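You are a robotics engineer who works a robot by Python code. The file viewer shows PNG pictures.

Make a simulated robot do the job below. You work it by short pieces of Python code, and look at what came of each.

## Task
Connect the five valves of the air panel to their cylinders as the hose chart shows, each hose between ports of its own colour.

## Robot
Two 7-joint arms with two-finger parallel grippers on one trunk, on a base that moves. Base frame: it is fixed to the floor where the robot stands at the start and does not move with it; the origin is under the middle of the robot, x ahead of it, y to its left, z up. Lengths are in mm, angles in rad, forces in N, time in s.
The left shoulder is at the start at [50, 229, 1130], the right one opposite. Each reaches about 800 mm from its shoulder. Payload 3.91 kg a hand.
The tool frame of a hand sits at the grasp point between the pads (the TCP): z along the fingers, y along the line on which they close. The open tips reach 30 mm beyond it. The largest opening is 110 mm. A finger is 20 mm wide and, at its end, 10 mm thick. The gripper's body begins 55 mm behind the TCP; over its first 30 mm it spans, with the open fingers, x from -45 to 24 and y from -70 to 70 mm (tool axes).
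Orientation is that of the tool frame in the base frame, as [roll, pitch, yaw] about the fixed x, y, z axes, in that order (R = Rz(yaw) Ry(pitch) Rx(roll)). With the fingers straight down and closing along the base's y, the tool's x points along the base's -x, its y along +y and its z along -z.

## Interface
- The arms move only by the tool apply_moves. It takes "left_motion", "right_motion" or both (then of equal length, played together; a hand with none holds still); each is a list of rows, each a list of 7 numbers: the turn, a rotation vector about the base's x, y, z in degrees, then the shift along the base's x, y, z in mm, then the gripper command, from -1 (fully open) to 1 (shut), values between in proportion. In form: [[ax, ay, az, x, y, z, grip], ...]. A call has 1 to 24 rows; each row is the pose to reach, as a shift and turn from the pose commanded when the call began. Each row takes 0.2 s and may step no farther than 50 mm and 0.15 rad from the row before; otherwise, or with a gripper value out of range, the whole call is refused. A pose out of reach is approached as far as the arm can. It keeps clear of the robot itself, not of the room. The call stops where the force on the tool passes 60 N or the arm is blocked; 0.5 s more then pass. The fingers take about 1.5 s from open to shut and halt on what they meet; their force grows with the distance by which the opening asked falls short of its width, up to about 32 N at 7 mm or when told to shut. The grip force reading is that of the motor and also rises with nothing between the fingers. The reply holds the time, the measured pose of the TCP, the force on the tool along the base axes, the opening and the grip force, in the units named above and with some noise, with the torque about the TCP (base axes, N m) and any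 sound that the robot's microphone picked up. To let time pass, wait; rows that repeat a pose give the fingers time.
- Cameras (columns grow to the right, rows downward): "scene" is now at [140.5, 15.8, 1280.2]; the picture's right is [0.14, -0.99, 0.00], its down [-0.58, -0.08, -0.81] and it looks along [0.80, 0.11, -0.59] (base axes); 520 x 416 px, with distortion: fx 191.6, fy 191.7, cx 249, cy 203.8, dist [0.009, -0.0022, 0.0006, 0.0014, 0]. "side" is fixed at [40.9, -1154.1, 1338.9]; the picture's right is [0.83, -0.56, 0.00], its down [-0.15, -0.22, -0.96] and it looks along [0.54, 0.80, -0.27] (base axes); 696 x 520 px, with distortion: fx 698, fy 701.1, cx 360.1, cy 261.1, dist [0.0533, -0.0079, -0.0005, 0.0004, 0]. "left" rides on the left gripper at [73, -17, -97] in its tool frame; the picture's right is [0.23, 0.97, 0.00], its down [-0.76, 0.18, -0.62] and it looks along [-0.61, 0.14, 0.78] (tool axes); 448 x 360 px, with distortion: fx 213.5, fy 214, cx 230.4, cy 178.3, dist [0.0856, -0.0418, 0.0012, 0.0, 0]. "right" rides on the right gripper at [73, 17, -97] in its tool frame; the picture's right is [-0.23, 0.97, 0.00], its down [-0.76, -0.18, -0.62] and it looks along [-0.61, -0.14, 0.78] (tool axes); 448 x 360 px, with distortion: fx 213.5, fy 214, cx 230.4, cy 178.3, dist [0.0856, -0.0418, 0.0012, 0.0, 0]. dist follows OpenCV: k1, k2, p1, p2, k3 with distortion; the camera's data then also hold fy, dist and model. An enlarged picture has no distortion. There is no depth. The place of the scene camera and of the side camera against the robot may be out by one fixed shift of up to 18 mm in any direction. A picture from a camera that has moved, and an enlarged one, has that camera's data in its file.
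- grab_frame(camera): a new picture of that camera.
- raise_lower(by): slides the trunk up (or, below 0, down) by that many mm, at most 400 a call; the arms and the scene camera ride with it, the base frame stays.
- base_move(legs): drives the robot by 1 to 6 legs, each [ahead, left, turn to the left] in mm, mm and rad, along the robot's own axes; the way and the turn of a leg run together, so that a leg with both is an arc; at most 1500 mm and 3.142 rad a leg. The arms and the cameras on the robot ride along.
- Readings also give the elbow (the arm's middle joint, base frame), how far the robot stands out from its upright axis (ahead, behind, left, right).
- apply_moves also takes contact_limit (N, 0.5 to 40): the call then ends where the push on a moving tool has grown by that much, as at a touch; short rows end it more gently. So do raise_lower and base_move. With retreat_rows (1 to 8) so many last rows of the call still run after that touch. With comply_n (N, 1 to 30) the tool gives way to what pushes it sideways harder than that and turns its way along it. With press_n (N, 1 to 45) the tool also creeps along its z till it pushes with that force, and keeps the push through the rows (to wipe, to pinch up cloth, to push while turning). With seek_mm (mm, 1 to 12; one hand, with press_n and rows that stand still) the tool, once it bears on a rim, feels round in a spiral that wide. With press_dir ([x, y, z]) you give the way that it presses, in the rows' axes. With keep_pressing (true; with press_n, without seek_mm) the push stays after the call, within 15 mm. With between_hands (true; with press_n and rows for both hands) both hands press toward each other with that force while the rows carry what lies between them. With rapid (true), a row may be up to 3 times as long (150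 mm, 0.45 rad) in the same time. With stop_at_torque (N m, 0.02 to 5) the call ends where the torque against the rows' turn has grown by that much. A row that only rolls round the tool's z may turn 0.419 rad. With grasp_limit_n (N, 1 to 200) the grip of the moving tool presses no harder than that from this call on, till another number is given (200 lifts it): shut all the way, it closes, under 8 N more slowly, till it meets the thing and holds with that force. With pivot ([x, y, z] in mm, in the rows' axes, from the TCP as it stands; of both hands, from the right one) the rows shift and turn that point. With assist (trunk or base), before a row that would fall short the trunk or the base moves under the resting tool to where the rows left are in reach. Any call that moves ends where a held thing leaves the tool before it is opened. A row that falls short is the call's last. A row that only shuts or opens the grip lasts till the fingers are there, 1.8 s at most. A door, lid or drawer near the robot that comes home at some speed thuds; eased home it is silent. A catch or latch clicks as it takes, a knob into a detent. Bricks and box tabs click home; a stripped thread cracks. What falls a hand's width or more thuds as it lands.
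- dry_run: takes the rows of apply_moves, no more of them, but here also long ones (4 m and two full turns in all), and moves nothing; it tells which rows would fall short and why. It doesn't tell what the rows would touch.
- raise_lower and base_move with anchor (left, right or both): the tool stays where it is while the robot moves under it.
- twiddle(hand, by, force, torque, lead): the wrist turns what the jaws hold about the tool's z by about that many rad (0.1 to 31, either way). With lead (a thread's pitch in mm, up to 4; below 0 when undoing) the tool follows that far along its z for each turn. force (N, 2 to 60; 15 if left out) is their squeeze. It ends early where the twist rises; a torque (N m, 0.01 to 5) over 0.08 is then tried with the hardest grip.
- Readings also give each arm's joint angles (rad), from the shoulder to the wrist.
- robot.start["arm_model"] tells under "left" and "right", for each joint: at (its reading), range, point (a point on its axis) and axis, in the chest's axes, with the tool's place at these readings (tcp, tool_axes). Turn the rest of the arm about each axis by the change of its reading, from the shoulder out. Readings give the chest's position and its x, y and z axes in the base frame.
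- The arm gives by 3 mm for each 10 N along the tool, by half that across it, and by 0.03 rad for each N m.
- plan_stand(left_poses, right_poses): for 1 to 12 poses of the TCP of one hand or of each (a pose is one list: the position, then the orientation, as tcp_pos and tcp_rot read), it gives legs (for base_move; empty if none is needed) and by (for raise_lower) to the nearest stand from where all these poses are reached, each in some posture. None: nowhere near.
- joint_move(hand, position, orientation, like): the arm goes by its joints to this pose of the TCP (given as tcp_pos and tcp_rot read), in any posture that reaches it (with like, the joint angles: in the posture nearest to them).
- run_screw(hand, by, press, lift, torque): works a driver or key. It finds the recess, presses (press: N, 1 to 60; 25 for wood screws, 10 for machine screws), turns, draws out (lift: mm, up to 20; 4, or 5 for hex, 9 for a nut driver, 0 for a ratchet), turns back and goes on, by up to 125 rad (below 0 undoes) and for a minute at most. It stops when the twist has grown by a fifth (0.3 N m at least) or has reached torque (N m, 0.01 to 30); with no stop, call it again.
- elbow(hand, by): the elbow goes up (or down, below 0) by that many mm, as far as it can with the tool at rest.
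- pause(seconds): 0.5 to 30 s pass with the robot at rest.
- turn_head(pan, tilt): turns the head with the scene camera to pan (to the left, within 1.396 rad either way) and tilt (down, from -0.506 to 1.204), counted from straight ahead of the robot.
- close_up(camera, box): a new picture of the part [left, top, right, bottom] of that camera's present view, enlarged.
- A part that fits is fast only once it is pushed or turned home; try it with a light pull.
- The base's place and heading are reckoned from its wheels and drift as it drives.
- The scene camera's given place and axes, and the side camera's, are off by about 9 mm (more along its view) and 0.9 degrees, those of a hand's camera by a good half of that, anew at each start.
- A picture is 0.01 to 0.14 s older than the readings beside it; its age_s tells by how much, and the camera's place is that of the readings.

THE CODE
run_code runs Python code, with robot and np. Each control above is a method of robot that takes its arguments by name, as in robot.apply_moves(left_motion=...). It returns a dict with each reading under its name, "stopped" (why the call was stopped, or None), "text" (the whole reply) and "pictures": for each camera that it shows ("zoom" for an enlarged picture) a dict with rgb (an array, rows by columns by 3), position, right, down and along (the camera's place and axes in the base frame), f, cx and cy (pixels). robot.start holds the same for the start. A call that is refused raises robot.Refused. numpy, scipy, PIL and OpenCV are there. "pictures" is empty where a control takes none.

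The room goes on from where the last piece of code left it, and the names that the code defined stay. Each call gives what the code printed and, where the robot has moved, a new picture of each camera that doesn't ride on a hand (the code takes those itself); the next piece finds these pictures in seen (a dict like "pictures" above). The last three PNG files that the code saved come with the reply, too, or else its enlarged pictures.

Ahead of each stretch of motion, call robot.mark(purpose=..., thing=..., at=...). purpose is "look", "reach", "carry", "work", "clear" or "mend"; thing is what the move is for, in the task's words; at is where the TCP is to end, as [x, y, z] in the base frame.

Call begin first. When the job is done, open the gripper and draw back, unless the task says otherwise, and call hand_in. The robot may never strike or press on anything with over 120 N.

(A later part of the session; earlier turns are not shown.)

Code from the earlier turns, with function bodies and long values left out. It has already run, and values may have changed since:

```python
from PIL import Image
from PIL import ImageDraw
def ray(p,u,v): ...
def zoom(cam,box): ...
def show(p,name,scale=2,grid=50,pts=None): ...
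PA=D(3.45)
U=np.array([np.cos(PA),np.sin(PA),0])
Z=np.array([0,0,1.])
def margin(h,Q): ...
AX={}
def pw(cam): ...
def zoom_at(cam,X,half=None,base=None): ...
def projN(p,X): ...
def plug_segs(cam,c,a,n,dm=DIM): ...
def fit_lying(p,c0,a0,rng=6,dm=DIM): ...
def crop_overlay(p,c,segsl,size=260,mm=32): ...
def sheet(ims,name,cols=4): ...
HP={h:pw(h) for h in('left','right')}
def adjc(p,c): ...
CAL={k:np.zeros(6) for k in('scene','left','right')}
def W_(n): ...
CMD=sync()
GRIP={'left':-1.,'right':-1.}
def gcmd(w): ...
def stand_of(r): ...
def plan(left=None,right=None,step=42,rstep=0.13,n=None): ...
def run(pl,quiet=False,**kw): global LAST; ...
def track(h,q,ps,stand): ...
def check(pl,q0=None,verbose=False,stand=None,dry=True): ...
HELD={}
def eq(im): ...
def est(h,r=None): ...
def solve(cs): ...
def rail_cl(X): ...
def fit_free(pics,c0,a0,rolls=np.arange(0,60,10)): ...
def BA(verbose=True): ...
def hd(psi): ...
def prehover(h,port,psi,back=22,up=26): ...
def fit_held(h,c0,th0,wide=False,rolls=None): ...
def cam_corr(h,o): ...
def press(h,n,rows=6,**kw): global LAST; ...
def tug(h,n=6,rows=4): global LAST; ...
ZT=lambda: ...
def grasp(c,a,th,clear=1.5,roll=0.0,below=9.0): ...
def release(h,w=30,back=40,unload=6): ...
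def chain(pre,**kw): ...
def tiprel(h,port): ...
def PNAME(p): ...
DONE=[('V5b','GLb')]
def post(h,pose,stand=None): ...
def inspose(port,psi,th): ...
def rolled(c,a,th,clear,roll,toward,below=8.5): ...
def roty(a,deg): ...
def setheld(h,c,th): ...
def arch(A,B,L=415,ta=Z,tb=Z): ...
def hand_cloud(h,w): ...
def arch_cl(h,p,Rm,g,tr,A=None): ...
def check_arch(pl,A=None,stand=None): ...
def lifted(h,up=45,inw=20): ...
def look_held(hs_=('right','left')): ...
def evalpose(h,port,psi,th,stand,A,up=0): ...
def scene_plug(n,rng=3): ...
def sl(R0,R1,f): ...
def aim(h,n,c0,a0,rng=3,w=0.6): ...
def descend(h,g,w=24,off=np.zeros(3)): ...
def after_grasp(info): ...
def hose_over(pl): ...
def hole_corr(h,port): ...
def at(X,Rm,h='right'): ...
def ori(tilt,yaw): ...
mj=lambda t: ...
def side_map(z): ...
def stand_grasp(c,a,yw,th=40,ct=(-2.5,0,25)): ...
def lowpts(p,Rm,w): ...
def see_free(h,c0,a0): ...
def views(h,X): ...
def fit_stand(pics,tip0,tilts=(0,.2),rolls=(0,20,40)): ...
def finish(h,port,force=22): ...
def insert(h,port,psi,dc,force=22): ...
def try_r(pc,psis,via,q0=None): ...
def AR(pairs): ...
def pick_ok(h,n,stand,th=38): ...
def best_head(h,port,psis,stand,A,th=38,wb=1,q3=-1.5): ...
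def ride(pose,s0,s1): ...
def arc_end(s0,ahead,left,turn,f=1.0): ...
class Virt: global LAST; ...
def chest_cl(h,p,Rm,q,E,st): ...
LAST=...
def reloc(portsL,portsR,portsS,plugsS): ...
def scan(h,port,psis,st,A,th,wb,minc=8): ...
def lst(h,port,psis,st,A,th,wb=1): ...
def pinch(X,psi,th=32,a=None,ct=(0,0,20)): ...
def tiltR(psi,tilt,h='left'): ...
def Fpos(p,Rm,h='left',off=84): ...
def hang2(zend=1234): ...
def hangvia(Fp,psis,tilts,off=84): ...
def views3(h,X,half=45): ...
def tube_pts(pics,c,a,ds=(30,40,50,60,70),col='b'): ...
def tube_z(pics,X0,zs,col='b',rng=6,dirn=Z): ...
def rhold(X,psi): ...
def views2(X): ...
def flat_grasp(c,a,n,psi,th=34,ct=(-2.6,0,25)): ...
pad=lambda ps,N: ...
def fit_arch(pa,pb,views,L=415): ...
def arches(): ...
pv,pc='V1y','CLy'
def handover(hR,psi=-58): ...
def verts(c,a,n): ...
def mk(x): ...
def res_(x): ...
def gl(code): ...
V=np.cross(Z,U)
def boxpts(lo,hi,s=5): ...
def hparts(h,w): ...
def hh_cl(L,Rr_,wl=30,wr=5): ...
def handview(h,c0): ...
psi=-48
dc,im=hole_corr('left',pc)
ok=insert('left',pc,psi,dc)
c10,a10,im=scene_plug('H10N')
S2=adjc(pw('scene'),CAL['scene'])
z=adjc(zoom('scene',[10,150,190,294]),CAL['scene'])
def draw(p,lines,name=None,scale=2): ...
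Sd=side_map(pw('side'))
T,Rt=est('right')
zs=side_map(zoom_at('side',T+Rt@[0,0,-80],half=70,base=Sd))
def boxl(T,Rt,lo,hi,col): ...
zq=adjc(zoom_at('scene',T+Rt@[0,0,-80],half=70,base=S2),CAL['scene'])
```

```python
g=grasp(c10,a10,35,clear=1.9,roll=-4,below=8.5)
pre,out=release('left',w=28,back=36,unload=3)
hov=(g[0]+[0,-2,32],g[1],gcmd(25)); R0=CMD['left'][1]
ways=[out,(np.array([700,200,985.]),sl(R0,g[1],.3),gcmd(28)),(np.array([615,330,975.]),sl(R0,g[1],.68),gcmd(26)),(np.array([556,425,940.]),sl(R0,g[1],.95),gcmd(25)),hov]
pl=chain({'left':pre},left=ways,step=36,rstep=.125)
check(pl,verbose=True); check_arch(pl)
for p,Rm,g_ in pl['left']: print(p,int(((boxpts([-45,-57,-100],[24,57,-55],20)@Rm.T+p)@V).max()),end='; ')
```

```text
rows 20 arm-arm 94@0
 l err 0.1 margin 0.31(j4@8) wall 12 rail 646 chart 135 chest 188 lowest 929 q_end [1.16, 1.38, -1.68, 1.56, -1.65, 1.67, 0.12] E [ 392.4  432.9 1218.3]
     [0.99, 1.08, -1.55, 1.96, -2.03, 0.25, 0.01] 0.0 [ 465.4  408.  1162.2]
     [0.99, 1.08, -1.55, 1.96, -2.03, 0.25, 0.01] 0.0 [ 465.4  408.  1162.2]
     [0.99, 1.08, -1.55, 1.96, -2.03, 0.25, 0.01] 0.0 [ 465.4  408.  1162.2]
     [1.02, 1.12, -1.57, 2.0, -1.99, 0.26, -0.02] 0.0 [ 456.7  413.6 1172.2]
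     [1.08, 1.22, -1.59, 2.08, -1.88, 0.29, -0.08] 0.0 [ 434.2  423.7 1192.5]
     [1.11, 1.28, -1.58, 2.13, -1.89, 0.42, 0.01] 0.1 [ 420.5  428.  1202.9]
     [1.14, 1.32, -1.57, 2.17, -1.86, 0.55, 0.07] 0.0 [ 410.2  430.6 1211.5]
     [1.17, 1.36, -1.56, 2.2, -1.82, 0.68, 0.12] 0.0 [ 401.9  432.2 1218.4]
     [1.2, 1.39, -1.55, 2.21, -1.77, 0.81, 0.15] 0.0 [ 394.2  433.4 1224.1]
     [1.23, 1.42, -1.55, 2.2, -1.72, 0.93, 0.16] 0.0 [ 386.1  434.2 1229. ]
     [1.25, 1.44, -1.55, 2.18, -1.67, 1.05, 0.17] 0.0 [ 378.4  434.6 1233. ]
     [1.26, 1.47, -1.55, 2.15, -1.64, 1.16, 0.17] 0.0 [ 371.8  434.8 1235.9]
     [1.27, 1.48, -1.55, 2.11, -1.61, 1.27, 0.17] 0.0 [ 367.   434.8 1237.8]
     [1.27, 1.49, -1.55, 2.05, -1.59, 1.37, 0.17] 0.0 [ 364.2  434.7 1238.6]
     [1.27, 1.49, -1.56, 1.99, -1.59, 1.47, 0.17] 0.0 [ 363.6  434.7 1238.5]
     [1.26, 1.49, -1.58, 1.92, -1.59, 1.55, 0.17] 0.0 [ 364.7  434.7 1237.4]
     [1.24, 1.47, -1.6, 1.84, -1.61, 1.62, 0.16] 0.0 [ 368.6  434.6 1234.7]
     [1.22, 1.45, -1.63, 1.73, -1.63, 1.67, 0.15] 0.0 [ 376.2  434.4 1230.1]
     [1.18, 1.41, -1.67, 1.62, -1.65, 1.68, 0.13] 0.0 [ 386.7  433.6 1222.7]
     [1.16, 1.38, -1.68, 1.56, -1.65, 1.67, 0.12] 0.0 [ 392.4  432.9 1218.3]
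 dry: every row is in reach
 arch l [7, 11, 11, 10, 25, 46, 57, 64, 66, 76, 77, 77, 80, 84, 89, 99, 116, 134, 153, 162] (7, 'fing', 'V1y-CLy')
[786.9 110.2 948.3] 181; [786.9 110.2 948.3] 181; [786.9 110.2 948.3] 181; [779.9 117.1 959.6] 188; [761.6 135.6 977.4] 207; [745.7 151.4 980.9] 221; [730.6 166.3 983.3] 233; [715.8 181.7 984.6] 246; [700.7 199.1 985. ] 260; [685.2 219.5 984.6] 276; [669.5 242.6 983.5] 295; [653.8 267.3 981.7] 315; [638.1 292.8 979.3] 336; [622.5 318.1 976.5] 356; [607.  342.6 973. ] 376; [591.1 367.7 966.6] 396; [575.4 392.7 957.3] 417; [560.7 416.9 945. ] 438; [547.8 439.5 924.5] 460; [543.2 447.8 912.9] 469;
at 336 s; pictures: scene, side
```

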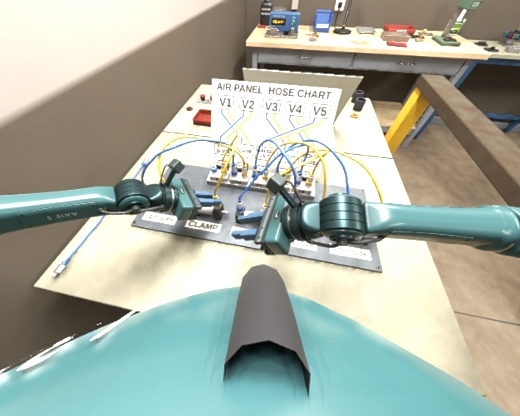

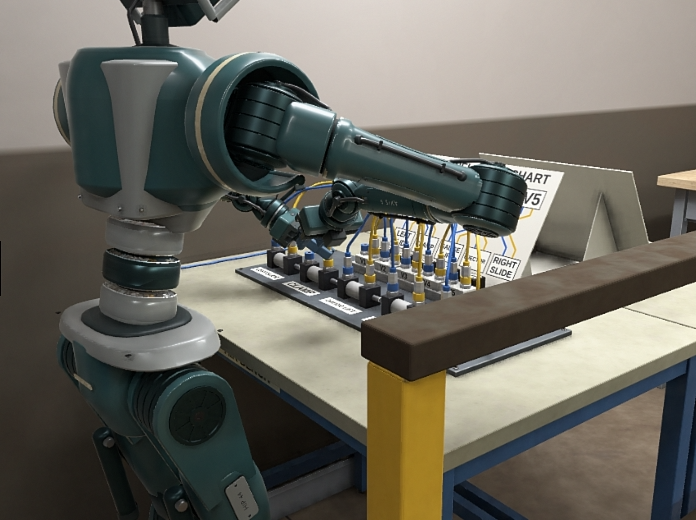

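```python
robot.mark(purpose='reach',thing='near plug of the last blue hose',at=g[0].round().tolist())
r=run(pl)
CMD['left']=est('left')
cA,aA,im=aim('left','H10N',c10,a10); sheet([im],'a.png',1); show(HP['left'],'b.png',2)
S2=adjc(pw('scene'),CAL['scene']); z=adjc(zoom('scene',[10,150,190,294]),CAL['scene']); show(z,'c.png',1.5)
```

```text
t 341.0 stopped: None | base [364.8, -108.5, 0.171] chest [363.3, -109.0, 1254.9]
  l [543.0, 449.3, 917.3] F [-0.5, 0.5, -1.0] w 25.1 g 0.0 q [1.09, 1.39, -1.6, 1.57, -1.67, 1.68, 0.12] E [388.3, 433.2, 1220.5]
   ["left joints allow a turn about the tool's z of: [2.967, -2.793]"]
   err l [-0.7  1.4  6. ] [0.16, -0.19, -0.37]
 aim l H10N [0.7 0.2] yaw -0.2 z err 0.0
at 341 s; pictures: scene, side, a.png, b.png, c.png
```

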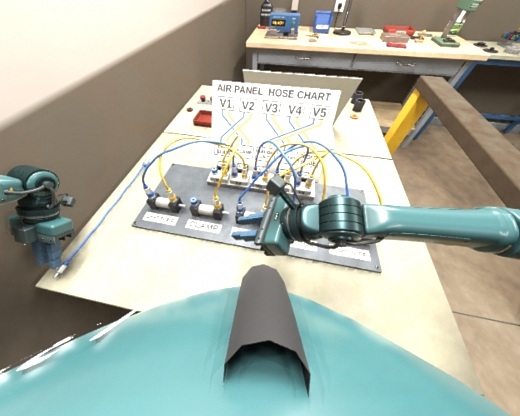

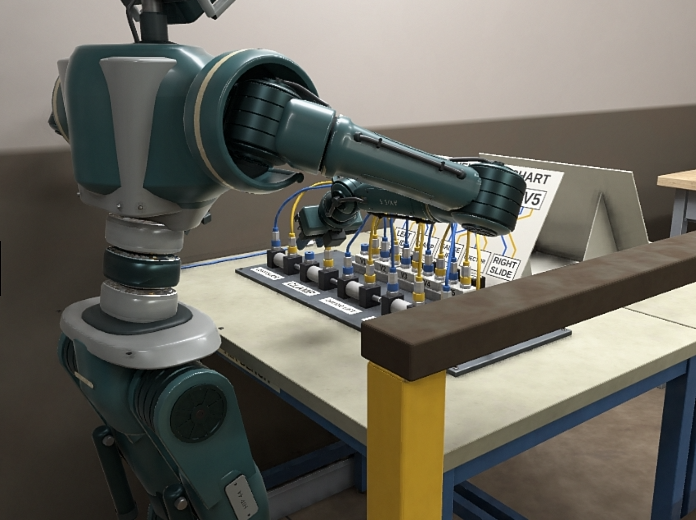

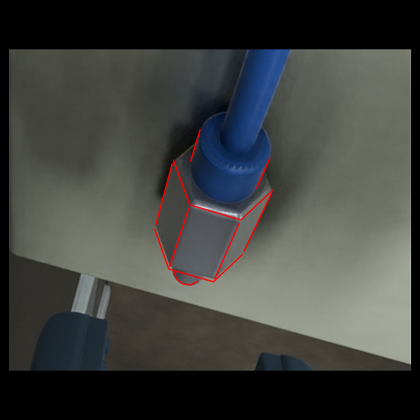

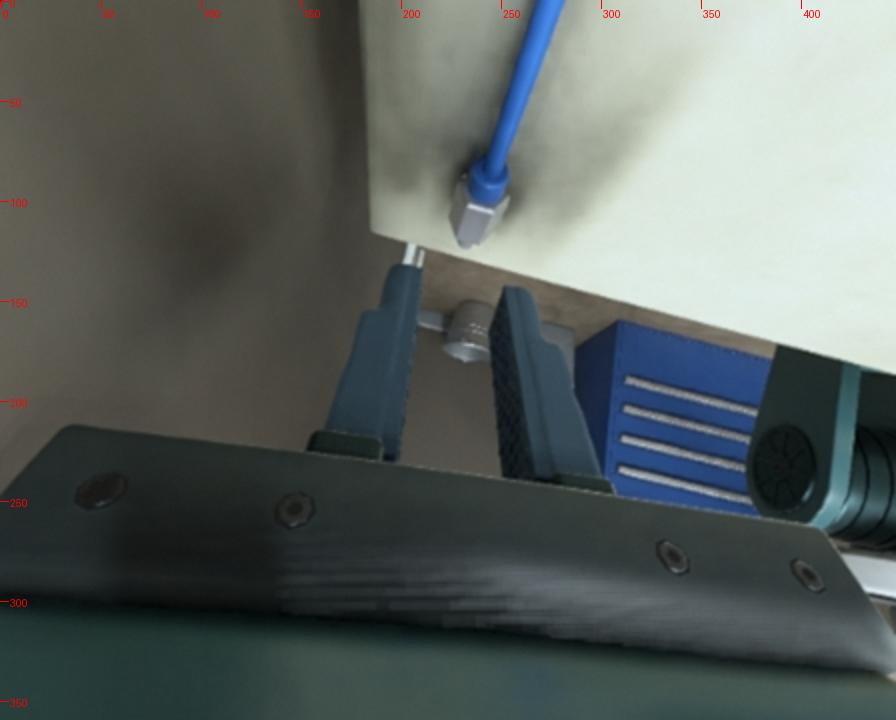

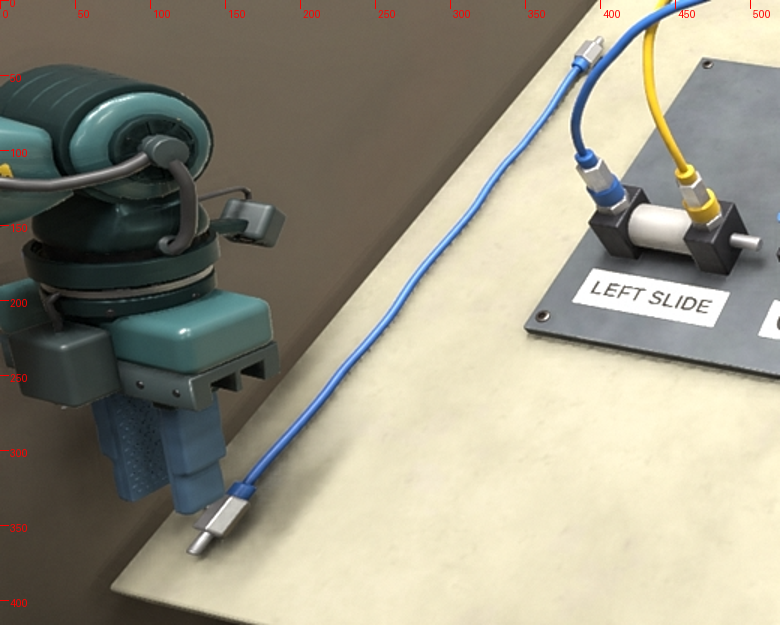

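```python
g=grasp(cA,aA,35,clear=1.9,roll=-3,below=8.5); print(g[0],CMD['left'][0])
rows=descend('left',g,25)
r=run({'left':rows})
after_grasp({'left':(cA,35)})
```

```text
[543.6 450.3 881. ] [542.8 449.2 918.1]
t 342.7 stopped: None | base [364.8, -108.5, 0.171] chest [363.5, -109.4, 1254.9]
  l [543.6, 449.0, 882.0] F [0.0, -1.2, 3.6] w 16.8 g 32.4 q [1.02, 1.31, -1.62, 1.46, -1.66, 1.6, 0.08] E [405.7, 428.0, 1201.6]
   ["left joints allow a turn about the tool's z of: [2.967, -2.793]"]
   err l [ 0.2 -1.2 -0.5] [-0.01, 0.22, -0.14]
 held l c [-0.4  0.1 29.5] tilt 35.0 yaw 0.2 roll 3.0 score 2.91 tip [-19.6   0.2  43. ]
  expected [-0.1  0.  29.3] -> held [-0.4  0.1 29.5] far corner below centre 8.1 depth 6.4
at 343 s; pictures: scene, side, a.png
```

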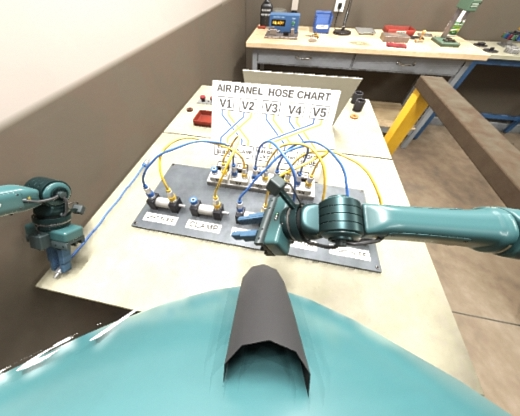

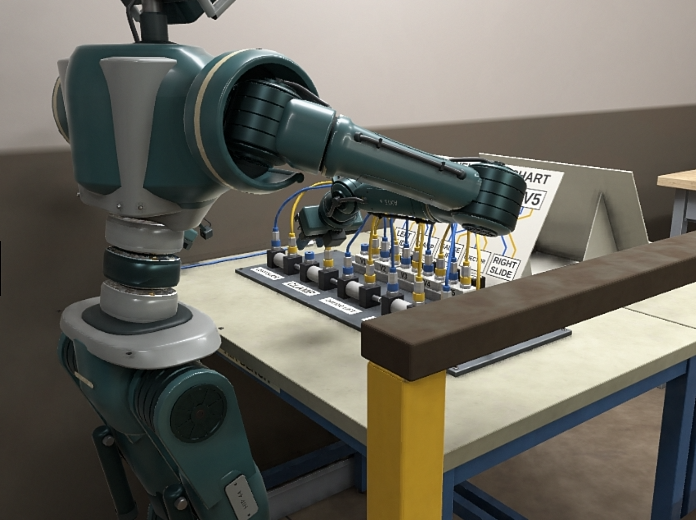

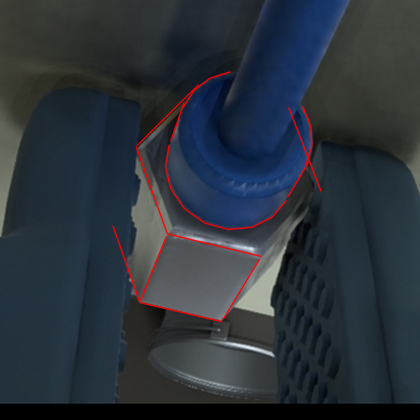

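```python
WL1=[(CMD['left'][0]+[8,-2,30],CMD['left'][1],1.0),at([645,425,1000],tiltR(-1,66),'left'),at([715,402,1122],tiltR(7,48),'left'),at([730,380,1215],tiltR(15,39),'left')]
p1=plan(left=WL1,step=32,rstep=.11); q1=check(p1); check_arch(p1)
Fp=[(790,403,1258),(725,385,1268),(693,300,1268),(678,215,1260),(672,160,1234)]
with Virt({'left':WL1[-1]},{},q1,stand_of(LAST)):
    for psis,tl in (((24,32,22,2,-15),(38,40,42,45,46)),((22,26,12,-12,-35),(38,40,42,45,45))):
        p2=plan(left=hangvia(Fp,psis,tl),step=19,rstep=.075); q2=check(p2,dry=False)
F0=W_('H10F')
print([int(np.linalg.norm(p+Rm@HELD['left'][0]-F0)) for p,Rm,_ in p1['left']])
```

```text
rows 15 arm-arm 363@0
 l err 0.0 margin 0.17(j6@14) wall 10 rail 775 chart 135 chest 310 lowest 909 q_end [1.75, 1.3, -1.22, 1.77, -1.59, 1.84, 0.6] E [ 419.1  431.1 1279.1]
 dry: every row is in reach
 arch l [155, 157, 154, 150, 150, 146, 148, 146, 142, 145, 153, 167, 183, 202, 210] (142, 'fing', 'V2b-LSb')
rows 21 arm-arm 245@20
 l err 0.3 margin 0.09(j6@5) wall 20 rail 740 chart 135 chest 91 lowest 1205 q_end [2.64, 1.22, -1.87, 2.34, -0.93, 1.71, 0.77] E [ 387.6  416.6 1360.6]
rows 23 arm-arm 264@22
 l err 0.3 margin 0.08(j6@8) wall 20 rail 777 chart 135 chest 126 lowest 1205 q_end [2.64, 1.32, -1.92, 2.27, -0.96, 1.75, 0.3] E [ 374.2  424.6 1336.2]
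[439, 430, 414, 396, 378, 363, 355, 352, 352, 358, 370, 387, 408, 430, 441]
at 343 s; pictures: scene, side
```

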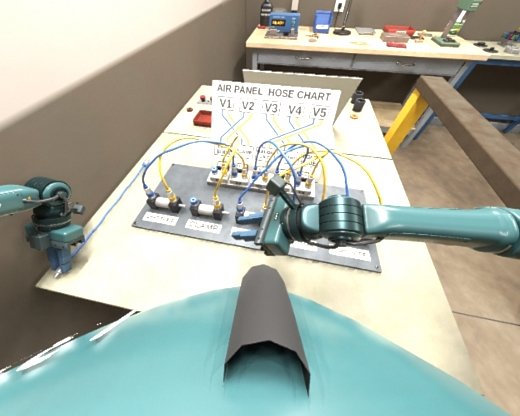

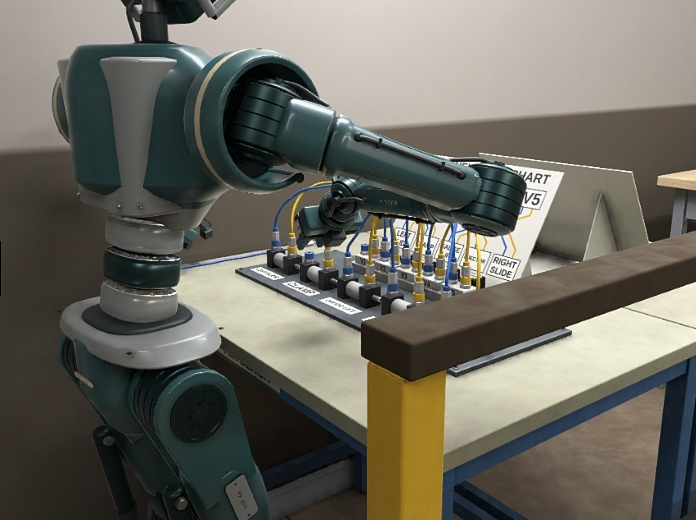

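```python
WL1=[(CMD['left'][0]+[6,-2,30],CMD['left'][1],1.0),at([595,428,990],tiltR(0,64),'left'),at([672,404,1118],tiltR(8,47),'left'),at([728,380,1213],tiltR(15,39),'left')]
p1=plan(left=WL1,step=32,rstep=.11); q1=check(p1)
print([int(np.linalg.norm(p+Rm@HELD['left'][0]-F0)) for p,Rm,_ in p1['left']])
TR=track('left',LAST['left_joint angles'],p1['left'],stand_of(LAST)); ok=max(t[0][5] for t in TR)<1.9 and max(t[2][1] for t in TR)<437; print(ok,[round(t[0][5],2) for t in TR])
if ok:
    robot.mark(purpose='carry',thing='blue hose, lifted to bring its far plug within reach',at=hangvia(Fp,(22,26,12,-12,-35),(38,40,42,45,45))[-1][0].round().tolist())
    r=run(p1); o=look_held(('left',))
    show(adjc(zoom('scene',[60,60,260,220]),CAL['scene']),'b.png',1.8)
```

```text
rows 15 arm-arm 363@0
 l err 0.0 margin 0.16(j6@14) wall 10 rail 776 chart 135 chest 309 lowest 909 q_end [1.7, 1.31, -1.17, 1.78, -1.59, 1.85, 0.6] E [ 418.2  431.5 1275.4]
 dry: every row is in reach
[440, 434, 425, 415, 406, 399, 395, 393, 394, 397, 403, 411, 422, 434, 440]
True [np.float64(1.63), np.float64(1.67), np.float64(1.65), np.float64(1.62), np.float64(1.59), np.float64(1.57), np.float64(1.59), np.float64(1.62), np.float64(1.64), np.float64(1.67), np.float64(1.7), np.float64(1.75), np.float64(1.8), np.float64(1.84), np.float64(1.85)]
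t 344.7 stopped: stopped in row 8 (left hand): the held thing left the tool; the commanded pose is now the measured one | base [364.8, -108.4, 0.171] chest [363.5, -108.6, 1250.6]
  l [607.3, 424.7, 1034.3] F [0.8, 0.4, 0.4] w 0.0 g 24.7 q [1.24, 1.61, -1.34, 1.87, -1.57, 1.58, 0.17] E [331.9, 434.7, 1252.1]
   ["left joints allow a turn about the tool's z of: [3.142, -2.793]", 'stopped in row 8 (left hand): the held thing left the tool; the commanded pose is now the measured one']
   err l [-111.8   47.2 -207.7] [-4.36, 22.41, -13.84]
at 345 s; pictures: scene, side, b.png
```

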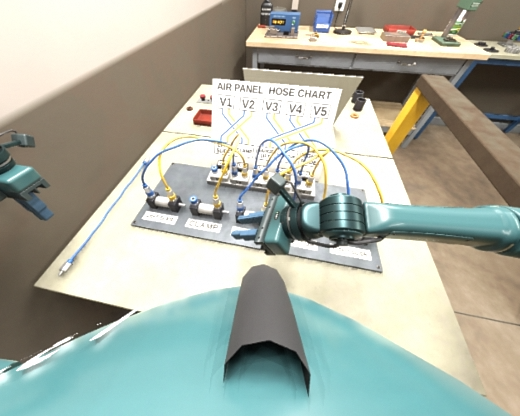

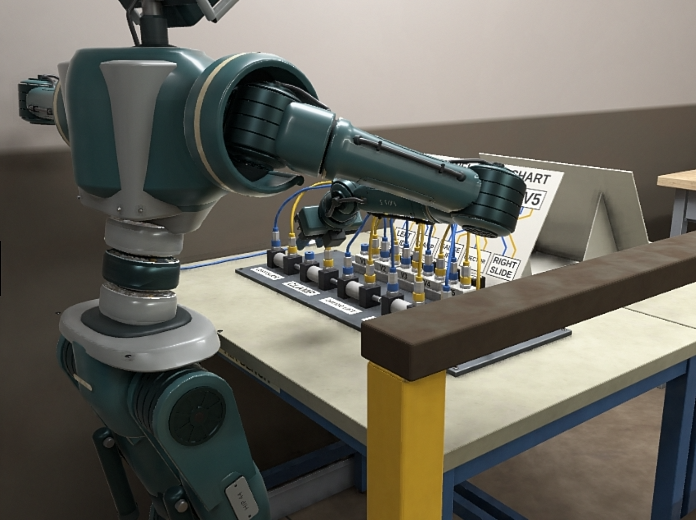

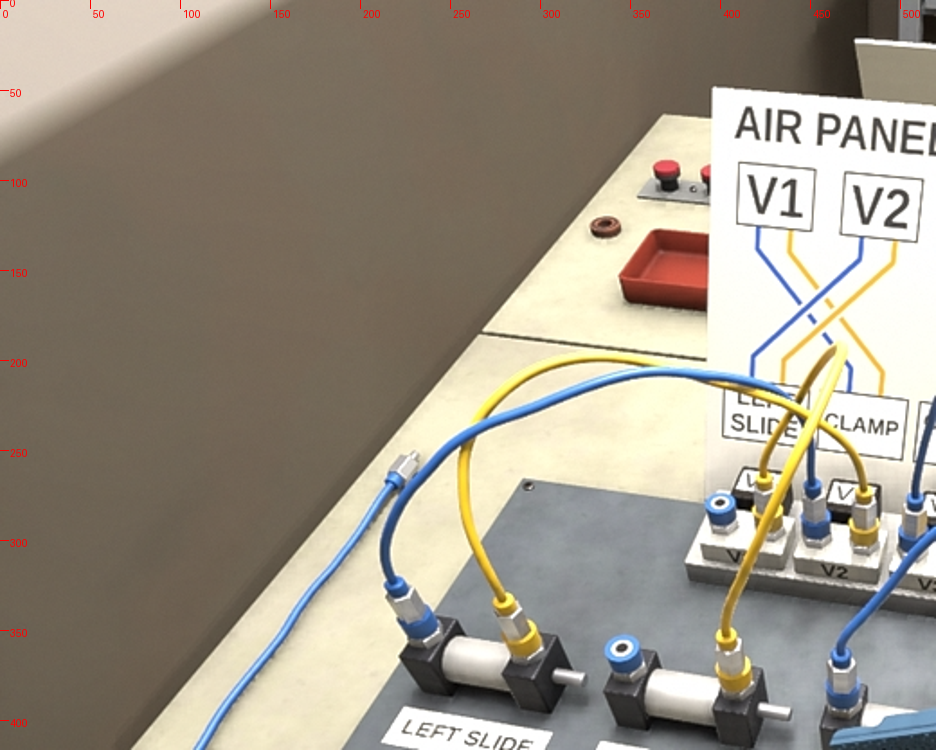

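```python
print(r['text'][-600:])
CMD['left']=est('left')
S2=adjc(pw('scene'),CAL['scene']); o_,d_=ray(S2,66,268); X=o_+d_*(857-o_[2])/d_[2]; print(X)
z=adjc(zoom_at('scene',X,base=S2),CAL['scene']); c10,a10=fit_lying(z,X,AX['H10N'],rng=8); print(c10,a10.round(3).tolist(),c10@V)
sheet([crop_overlay(z,c10,plug_segs(z['position'],c10,a10,Z),500,45)],'a.png',1)
show(adjc(zoom('scene',[10,130,230,306]),CAL['scene']),'b.png',1.8)
A=arches(); st=stand_of(LAST)
for th in(28,30,33):
    for psi in range(-85,-59,5):
        o=best_head('left','V1b',[psi],st,A,th,q3=-1.6); print(th,o[0] if o else psi)
```

```text
_width: 30.1
right_grasp_force: 0.0
right_joint angles: [1.155, 0.733, -1.627, 2.236, -2.313, 0.586, 0.363]
right_elbow: [703.9, -477.4, 1153.5]
left joints allow a turn about the tool's z of: [3.142, -2.793]
trunk travel left (down, up): [-471.0, 32.0]
robot x, y, heading: [364.8, -108.4, 0.171]
stands out: [446.0, 295.0, 594.0, 481.0]
chest position: [363.5, -108.6, 1250.6]
chest axes: [[0.9851, 0.1718, -0.0001], [-0.1718, 0.9851, -0.0005], [0.0, 0.0005, 1.0]]
head pan, tilt: [0.101, 0.918]
stopped in row 8 (left hand): the held thing left the tool; the commanded pose is now the measured one
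[531.2 435.5 857. ]
[533.6 439.5 857. ] [-0.997, -0.077, 0.0] 406.54404937815127
28 -85
28 -80
28 (18, -75, 'fore', 'V2b-LSb', [1.2, 0.5, -1.6, 0.6, -0.4, 1.2, -1.8], [603.0, 309.0, 1150.0])
28 (15, -70, 'fore', 'V2b-LSb', [1.2, 0.6, -1.6, 0.8, -0.4, 1.0, -1.7], [586.0, 330.0, 1152.0])
28 (9, -65, 'fore', 'V2b-LSb', [1.2, 0.7, -1.6, 1.0, -0.4, 0.9, -1.7], [571.0, 344.0, 1152.0])
28 (-1, -60, 'fore', 'V2b-LSb', [1.1, 0.7, -1.5, 1.1, -0.5, 0.7, -1.6], [558.0, 355.0, 1152.0])
30 -85
30 -80
30 (20, -75, 'fore', 'V2b-LSb', [1.2, 0.5, -1.6, 0.7, -0.5, 1.1, -1.8], [602.0, 312.0, 1154.0])
30 (17, -70, 'fore', 'V2b-LSb', [1.2, 0.6, -1.6, 0.8, -0.5, 1.0, -1.7], [586.0, 331.0, 1155.0])
30 (10, -65, 'fore', 'V2b-LSb', [1.2, 0.7, -1.6, 1.0, -0.5, 0.9, -1.6], [571.0, 345.0, 1155.0])
30 (0, -60, 'wrist', 'V2b-LSb', [1.2, 0.7, -1.5, 1.1, -0.5, 0.7, -1.5], [559.0, 355.0, 1155.0])
33 -85
33 (23, -80, 'fore', 'V2b-LSb', [1.2, 0.5, -1.6, 0.5, -0.5, 1.3, -1.8], [619.0, 290.0, 1156.0])
33 (23, -75, 'body', 'V2y-LSy', [1.2, 0.6, -1.6, 0.7, -0.5, 1.1, -1.7], [601.0, 316.0, 1158.0])
33 (19, -70, 'cam', 'V2y-LSy', [1.2, 0.6, -1.6, 0.9, -0.6, 1.0, -1.6], [586.0, 333.0, 1159.0])
33 (12, -65, 'fore', 'V2b-LSb', [1.2, 0.7, -1.6, 1.0, -0.6, 0.8, -1.5], [572.0, 346.0, 1159.0])
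33 (0, -60, 'wrist', 'V2b-LSb', [1.2, 0.7, -1.5, 1.1, -0.6, 0.7, -1.4], [561.0, 356.0, 1158.0])
at 345 s; pictures: a.png, b.png
```

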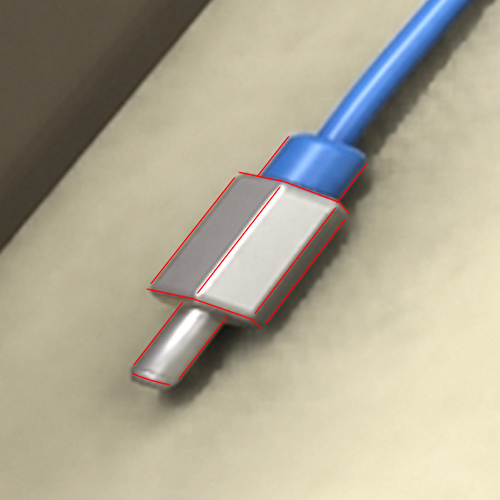

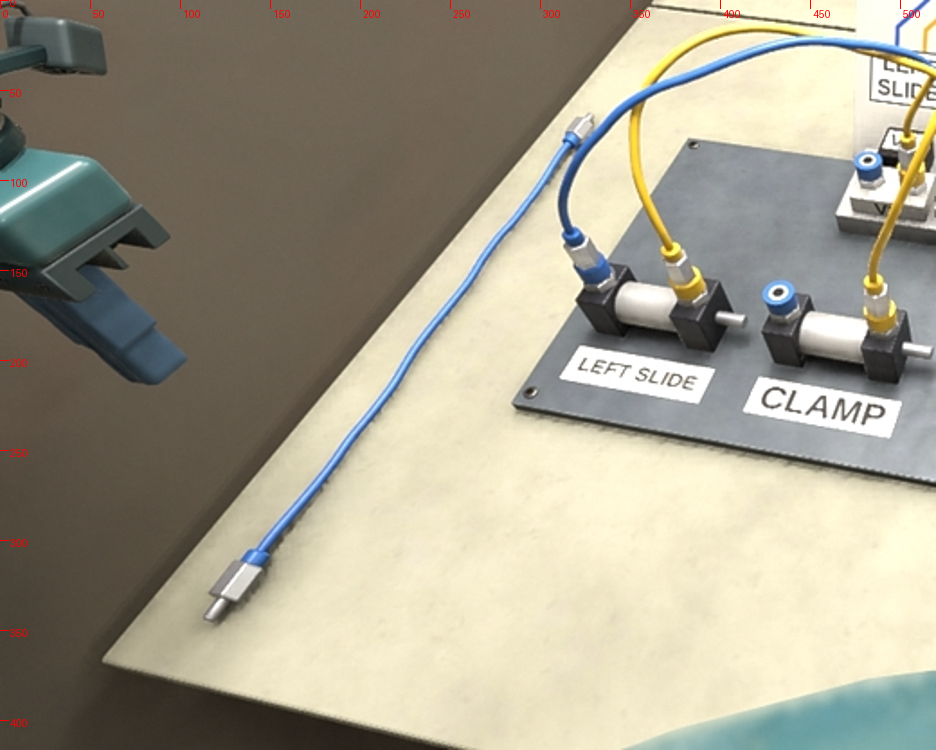

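```python
thN=31
g=grasp(c10,a10,thN,clear=1.5,below=9.2); hov=(g[0]+[0,0,30],g[1],gcmd(25)); R0=CMD['left'][1]
pl=plan(left=[(g[0]+[16,-3,70],sl(R0,g[1],.8),gcmd(25)),hov],step=30,rstep=.115); check(pl)
robot.mark(purpose='mend',thing='near plug of the last blue hose, which slipped',at=g[0].round().tolist())
r=run(pl); print(CMD['left'][0],est('left')[0])
cA,aA,im=aim('left','H10N',c10,a10); sheet([im],'a.png',1)
```

```text
rows 6 arm-arm 369@5
 l err 0.0 margin 0.35(j6@3) wall 11 rail 778 chart 135 chest 334 lowest 934 q_end [1.03, 1.41, -1.53, 1.58, -1.62, 1.62, 0.09] E [ 381.1  434.2 1215.6]
 dry: every row is in reach
t 346.4 stopped: None | base [364.8, -108.5, 0.171] chest [363.4, -109.0, 1251.2]
  l [547.7, 439.8, 909.9] F [-0.7, -0.1, 0.3] w 24.4 g 0.0 q [1.0, 1.41, -1.5, 1.58, -1.63, 1.63, 0.09] E [380.5, 438.1, 1217.7]
   ["left joints allow a turn about the tool's z of: [2.967, -2.793]"]
   err l [ 0.6 -1.  -1.1] [0.44, 0.2, 0.0]
[548.4 440.6 911.1] [548.3 439.7 910. ]
 aim l H10N [ 2.  -0.5] yaw -0.1 z err -1.1
at 346 s; pictures: scene, side, a.png
```

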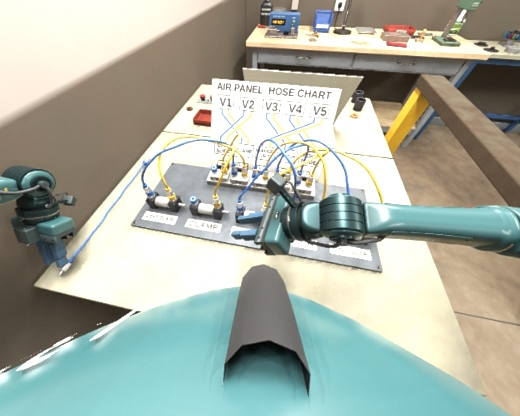

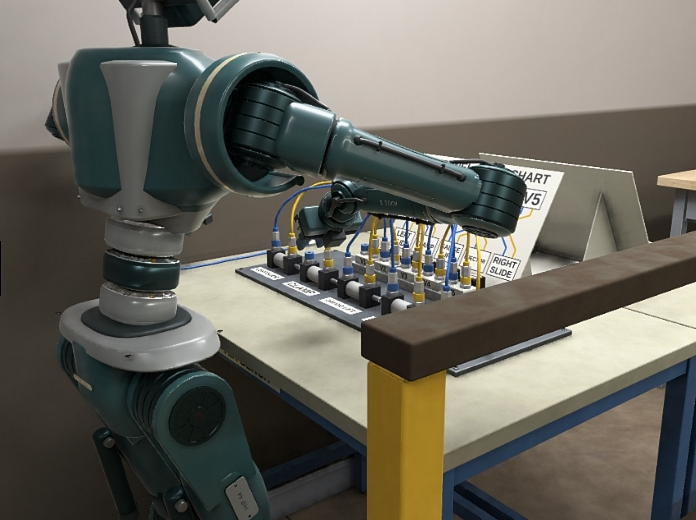

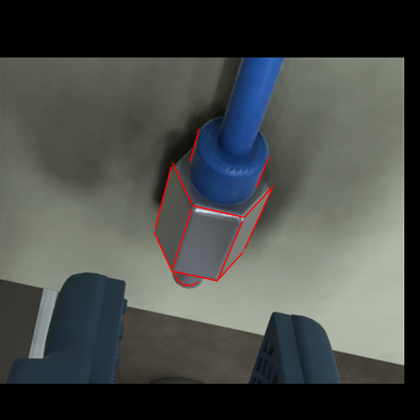

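```python
g=grasp(cA,aA,thN,clear=1.7,roll=0.3,below=9.2)
r=run({'left':descend('left',g,25)})
after_grasp({'left':(cA,thN)})
```

```text
t 348.0 stopped: None | base [364.8, -108.5, 0.171] chest [363.4, -109.0, 1251.2]
  l [549.4, 439.8, 881.5] F [0.0, 0.0, 0.2] w 17.0 g 31.7 q [0.96, 1.36, -1.52, 1.51, -1.63, 1.56, 0.08] E [391.4, 432.0, 1204.4]
   ["left joints allow a turn about the tool's z of: [2.967, -2.793]"]
   err l [0.1 0.2 0.9] [0.38, 0.19, -0.03]
 held l c [-0.5  0.1 29.3] tilt 31.0 yaw 0.3 roll 0.0 score 3.11 tip [-20.5   0.3  41.4]
  expected [-0.2  0.  28.5] -> held [-0.1  0.1 28.8] far corner below centre 9.1 depth 6.3
at 348 s; pictures: scene, side, a.png
```

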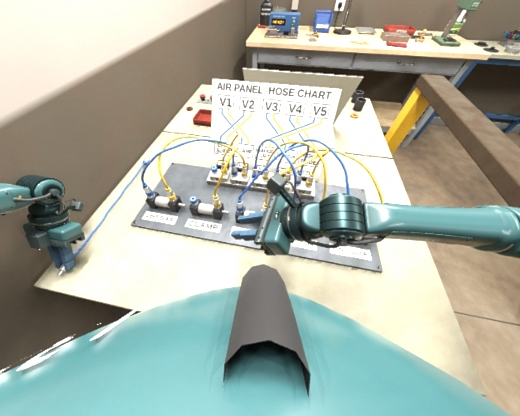

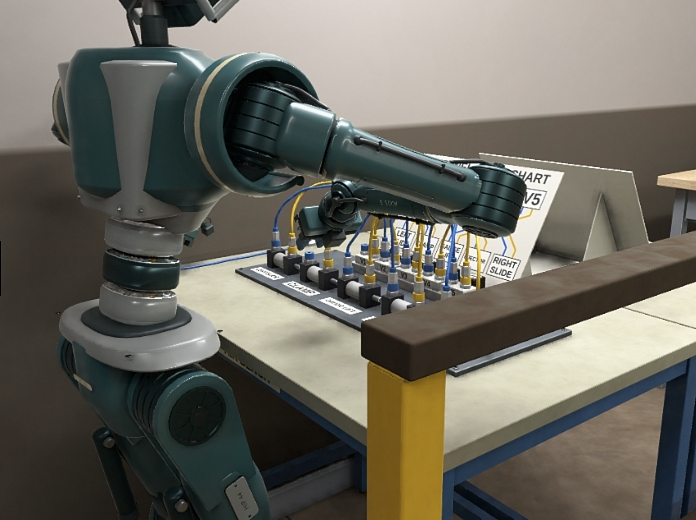

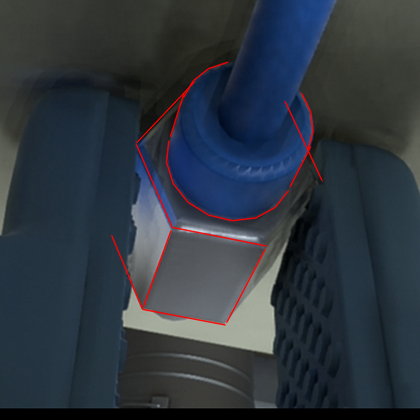

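```python
print(np.degrees(np.arctan2(-aA[1],-aA[0])-PA))
WL0=[(CMD['left'][0]+[3,0,14],CMD['left'][1],1.0),at([556,436,910],tiltR(1,84),'left')]
p0=plan(left=WL0,step=13,rstep=.04); check(p0)
robot.mark(purpose='carry',thing='blue hose, lifted to bring its far plug within reach',at=hangvia(Fp,(22,26,12,-12,-35),(38,40,42,45,45))[-1][0].round().tolist())
r=run(p0); o=look_held(('left',))
```

```text
0.9442590970291843
rows 6 arm-arm 365@0
 l err 0.0 margin 0.40(j6@5) wall 13 rail 776 chart 135 chest 333 lowest 910 q_end [1.04, 1.45, -1.45, 1.65, -1.62, 1.61, 0.11] E [ 370.1  434.7 1225. ]
 dry: every row is in reach
t 349.7 stopped: None | base [364.8, -108.5, 0.171] chest [363.5, -109.0, 1251.1]
  l [569.4, 438.0, 936.6] F [0.4, 0.2, 0.1] w 17.0 g 31.7 q [1.03, 1.45, -1.44, 1.65, -1.62, 1.61, 0.12] E [373.1, 431.2, 1223.4]
   ["left joints allow a turn about the tool's z of: [2.967, -2.793]"]
   err l [ 1.  -0.1 -1.4] [0.35, 0.03, 0.16]
 held l c [-1.3  0.3 30.6] tilt 30.3 yaw 0.2 roll 1.0 score 2.98 tip [-21.5   0.4  42.4]
at 350 s; pictures: scene, side, a.png
```

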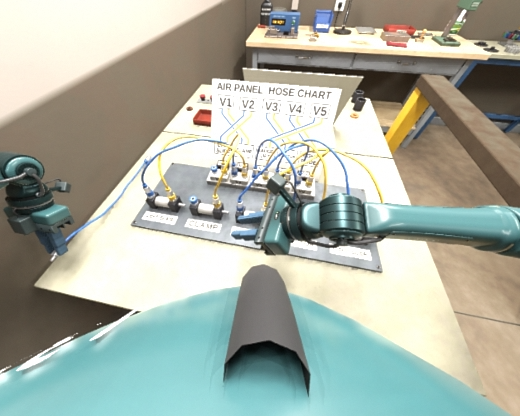

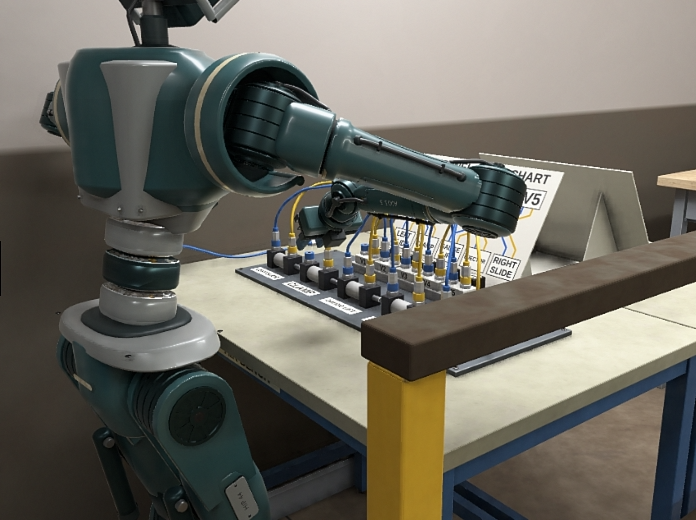

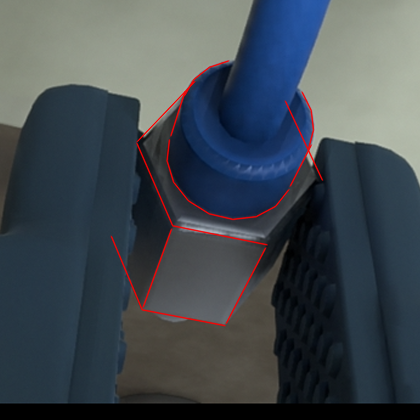

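```python
WL1=[at([630,422,1000],tiltR(1,70),'left'),at([698,400,1122],tiltR(7,52),'left'),at([730,380,1213],tiltR(14,42),'left')]
p1=plan(left=WL1,step=26,rstep=.08); q1=check(p1)
TR=track('left',LAST['left_joint angles'],p1['left'],stand_of(LAST)); ok=max(t[0][5] for t in TR)<1.9 and max(t[2][1] for t in TR)<437; print(ok)
if ok:
    r=run(p1); o=look_held(('left',))
    show(adjc(zoom('scene',[60,60,260,220]),CAL['scene']),'b.png',1.8)
```

```text
rows 15 arm-arm 363@4
 l err 0.0 margin 0.16(j6@14) wall 12 rail 779 chart 135 chest 309 lowest 983 q_end [1.67, 1.31, -1.13, 1.78, -1.6, 1.85, 0.58] E [ 418.7  432.  1269.8]
 dry: every row is in reach
True
t 353.3 stopped: None | base [364.8, -108.5, 0.171] chest [363.8, -108.5, 1259.1]
  l [721.7, 377.5, 1239.9] F [-0.4, 0.2, -0.2] w 17.0 g 32.0 q [1.54, 1.3, -0.99, 1.8, -1.64, 1.87, 0.59] E [422.9, 432.2, 1270.0]
   ["left joints allow a turn about the tool's z of: [3.491, -2.269]"]
   err l [ 0.4  0.2 -0.9] [0.08, 0.18, 0.27]
 held l c [-1.4  0.3 30.9] tilt 30.2 yaw -0.0 roll 1.0 score 3.7 tip [-21.6   0.3  42.6]
at 354 s; pictures: scene, side, a.png, b.png
```

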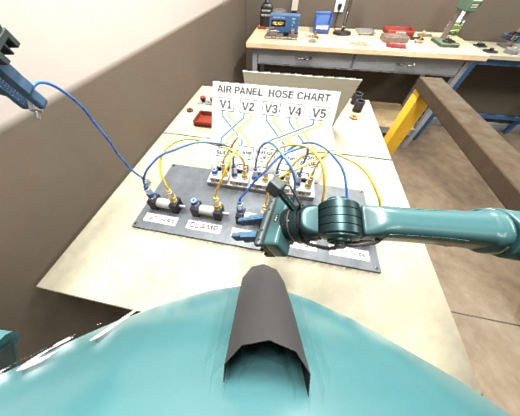

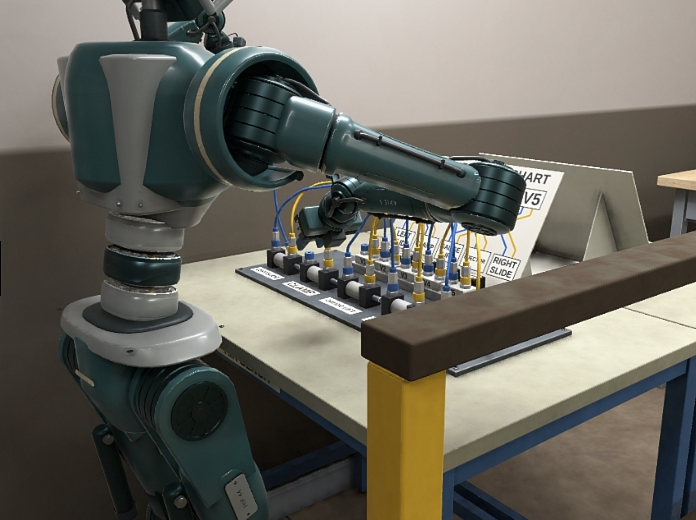

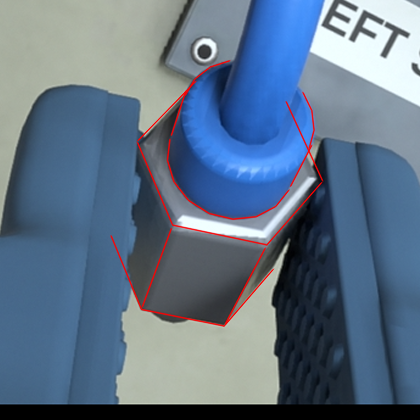

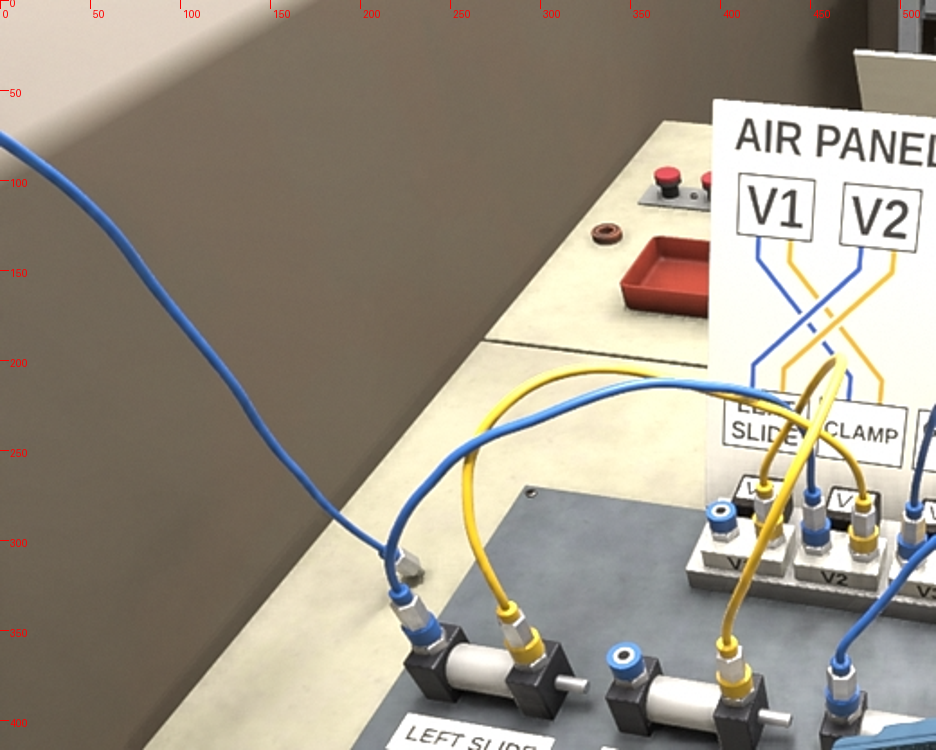

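```python
setheld('left',(-0.7,29.7),30.4)
Fp=[(790,403,1260),(728,385,1270),(696,305,1270),(680,220,1262),(672,165,1236)]
for psis in((14,0,-40,-85,-115),(20,15,-25,-75,-112),(5,-25,-65,-100,-115),(24,28,0,-55,-100)):
    for tl in((41,42,43,44,45),(38,36,36,40,45),(43,46,48,48,47)):
        p2=plan(left=hangvia(Fp,psis,tl),step=19,rstep=.085); TR=track('left',LAST['left_joint angles'],p2['left'],stand_of(LAST)); Q=np.array([t[0] for t in TR]); m=margin('left',Q)
        print(psis,tl,len(Q),'err',round(max(t[1] for t in TR),1),'margins',m.min(0).round(2).tolist(),'Ey',round(max(t[2][1] for t in TR)),'Wv',round(max(t[3]@V for t in TR)),'end',Q[-1].round(1).tolist())
```

```text
(14, 0, -40, -85, -115) (41, 42, 43, 44, 45) 32 err 0.2 margins [0.18, 1.06, 0.35, 0.63, 1.24, 0.06, 1.5] Ey 434 Wv 356 end [2.5, 1.0, -2.2, 1.7, -0.8, 1.7, -1.5]
(14, 0, -40, -85, -115) (38, 36, 36, 40, 45) 32 err 0.1 margins [0.59, 0.98, 0.59, 0.56, 1.24, 0.07, 1.56] Ey 435 Wv 373 end [2.3, 1.1, -2.0, 1.7, -0.9, 1.8, -1.4]
(14, 0, -40, -85, -115) (43, 46, 48, 48, 47) 32 err 0.3 margins [0.11, 1.12, 0.33, 0.68, 1.25, 0.05, 1.51] Ey 433 Wv 348 end [2.5, 1.0, -2.2, 1.7, -0.9, 1.7, -1.5]
(20, 15, -25, -75, -112) (41, 42, 43, 44, 45) 34 err 0.2 margins [0.19, 1.05, 0.4, 0.53, 1.24, 0.06, 1.57] Ey 433 Wv 328 end [2.5, 1.0, -2.2, 1.7, -0.9, 1.7, -1.4]
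(20, 15, -25, -75, -112) (38, 36, 36, 40, 45) 34 err 0.1 margins [0.64, 0.96, 0.65, 0.46, 1.24, 0.09, 1.63] Ey 435 Wv 342 end [2.3, 1.1, -1.9, 1.7, -0.9, 1.8, -1.4]
(20, 15, -25, -75, -112) (43, 46, 48, 48, 47) 34 err 0.3 margins [0.1, 1.12, 0.37, 0.57, 1.24, 0.04, 1.58] Ey 432 Wv 318 end [2.5, 1.0, -2.2, 1.7, -0.9, 1.7, -1.4]
(5, -25, -65, -100, -115) (41, 42, 43, 44, 45) 30 err 0.1 margins [0.19, 1.08, 0.28, 0.72, 1.25, 0.06, 1.49] Ey 435 Wv 409 end [2.5, 1.0, -2.2, 1.7, -0.8, 1.7, -1.5]
(5, -25, -65, -100, -115) (38, 36, 36, 40, 45) 30 err 0.2 margins [0.37, 1.02, 0.34, 0.71, 1.25, 0.07, 1.49] Ey 436 Wv 425 end [2.5, 1.0, -2.2, 1.7, -0.8, 1.7, -1.5]
(5, -25, -65, -100, -115) (43, 46, 48, 48, 47) 30 err 0.3 margins [0.15, 1.13, 0.26, 0.72, 1.25, 0.07, 1.51] Ey 433 Wv 400 end [2.5, 1.0, -2.2, 1.7, -0.9, 1.7, -1.5]
(24, 28, 0, -55, -100) (41, 42, 43, 44, 45) 34 err 0.3 margins [0.17, 1.09, 0.47, 0.38, 1.24, 0.08, 1.82] Ey 432 Wv 317 end [2.5, 1.1, -2.1, 1.8, -0.9, 1.7, -1.2]
(24, 28, 0, -55, -100) (38, 36, 36, 40, 45) 34 err 0.2 margins [0.31, 1.01, 0.53, 0.3, 1.24, 0.08, 1.83] Ey 434 Wv 316 end [2.4, 1.2, -2.0, 1.8, -0.9, 1.7, -1.2]
(24, 28, 0, -55, -100) (43, 46, 48, 48, 47) 34 err 0.3 margins [0.13, 1.16, 0.43, 0.44, 1.24, 0.06, 1.82] Ey 432 Wv 317 end [2.5, 1.1, -2.1, 1.8, -0.9, 1.7, -1.2]
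at 354 s; pictures: none, as the robot has not moved
```

```python
Fp=[(790,403,1258),(728,385,1267),(696,305,1267),(680,220,1260),(672,165,1234)]
plL=plan(left=hangvia(Fp,(20,15,-25,-75,-112),(39,38,38,40,44)),step=19,rstep=.085)['left']
psP=83; wait=pinch([672,88,942],psP,36)+(gcmd(42),)
plR=plan(right=[(np.array([682,25,985.]),wait[1],gcmd(38)),wait],step=14)['right']
pl={'left':plL,'right':[(*CMD['right'],GRIP['right'])]*(len(plL)-len(plR))+plR}
q=check(pl); check_arch(pl)
TR=track('left',LAST['left_joint angles'],plL,stand_of(LAST)); print([round(float(t[0][5]),2) for t in TR])
```

```text
rows 34 arm-arm 225@33
 l err 0.1 margin 0.08(j6@6) wall 11 rail 780 chart 135 chest 236 lowest 1203 q_end [2.33, 1.08, -1.94, 1.72, -0.91, 1.78, -1.38] E [ 448.9  408.1 1364.4]
 r err 0.0 margin 0.28(j4@0) wall 427 rail 58 chart 135 chest 97 lowest 957 q_end [0.96, 0.38, -1.62, 1.95, -2.57, 0.64, 0.45] E [ 705.9 -378.2 1087.5]
 dry: every row is in reach
 arch l [214, 228, 243, 254, 264, 274, 283, 286, 289, 292, 295, 297, 300, 301, 302, 300, 298, 294, 291, 287, 282, 278, 273, 269, 264, 260, 255, 248, 241, 233, 225, 217, 209, 206] (206, 'fing', 'V2b-LSb')
 arch r [73, 73, 73, 73, 73, 73, 73, 73, 73, 73, 73, 73, 73, 73, 73, 73, 73, 73, 73, 73, 73, 73, 73, 73, 73, 72, 73, 74, 76, 78, 78, 78, 79, 80] (72, 'body', 'V5y-GLy')
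[1.86, 1.88, 1.9, 1.9, 1.9, 1.91, 1.92, 1.92, 1.91, 1.91, 1.91, 1.91, 1.91, 1.91, 1.9, 1.9, 1.9, 1.9, 1.9, 1.9, 1.89, 1.89, 1.88, 1.88, 1.88, 1.87, 1.86, 1.85, 1.84, 1.83, 1.81, 1.8, 1.79, 1.78]
at 354 s; pictures: scene, side
```

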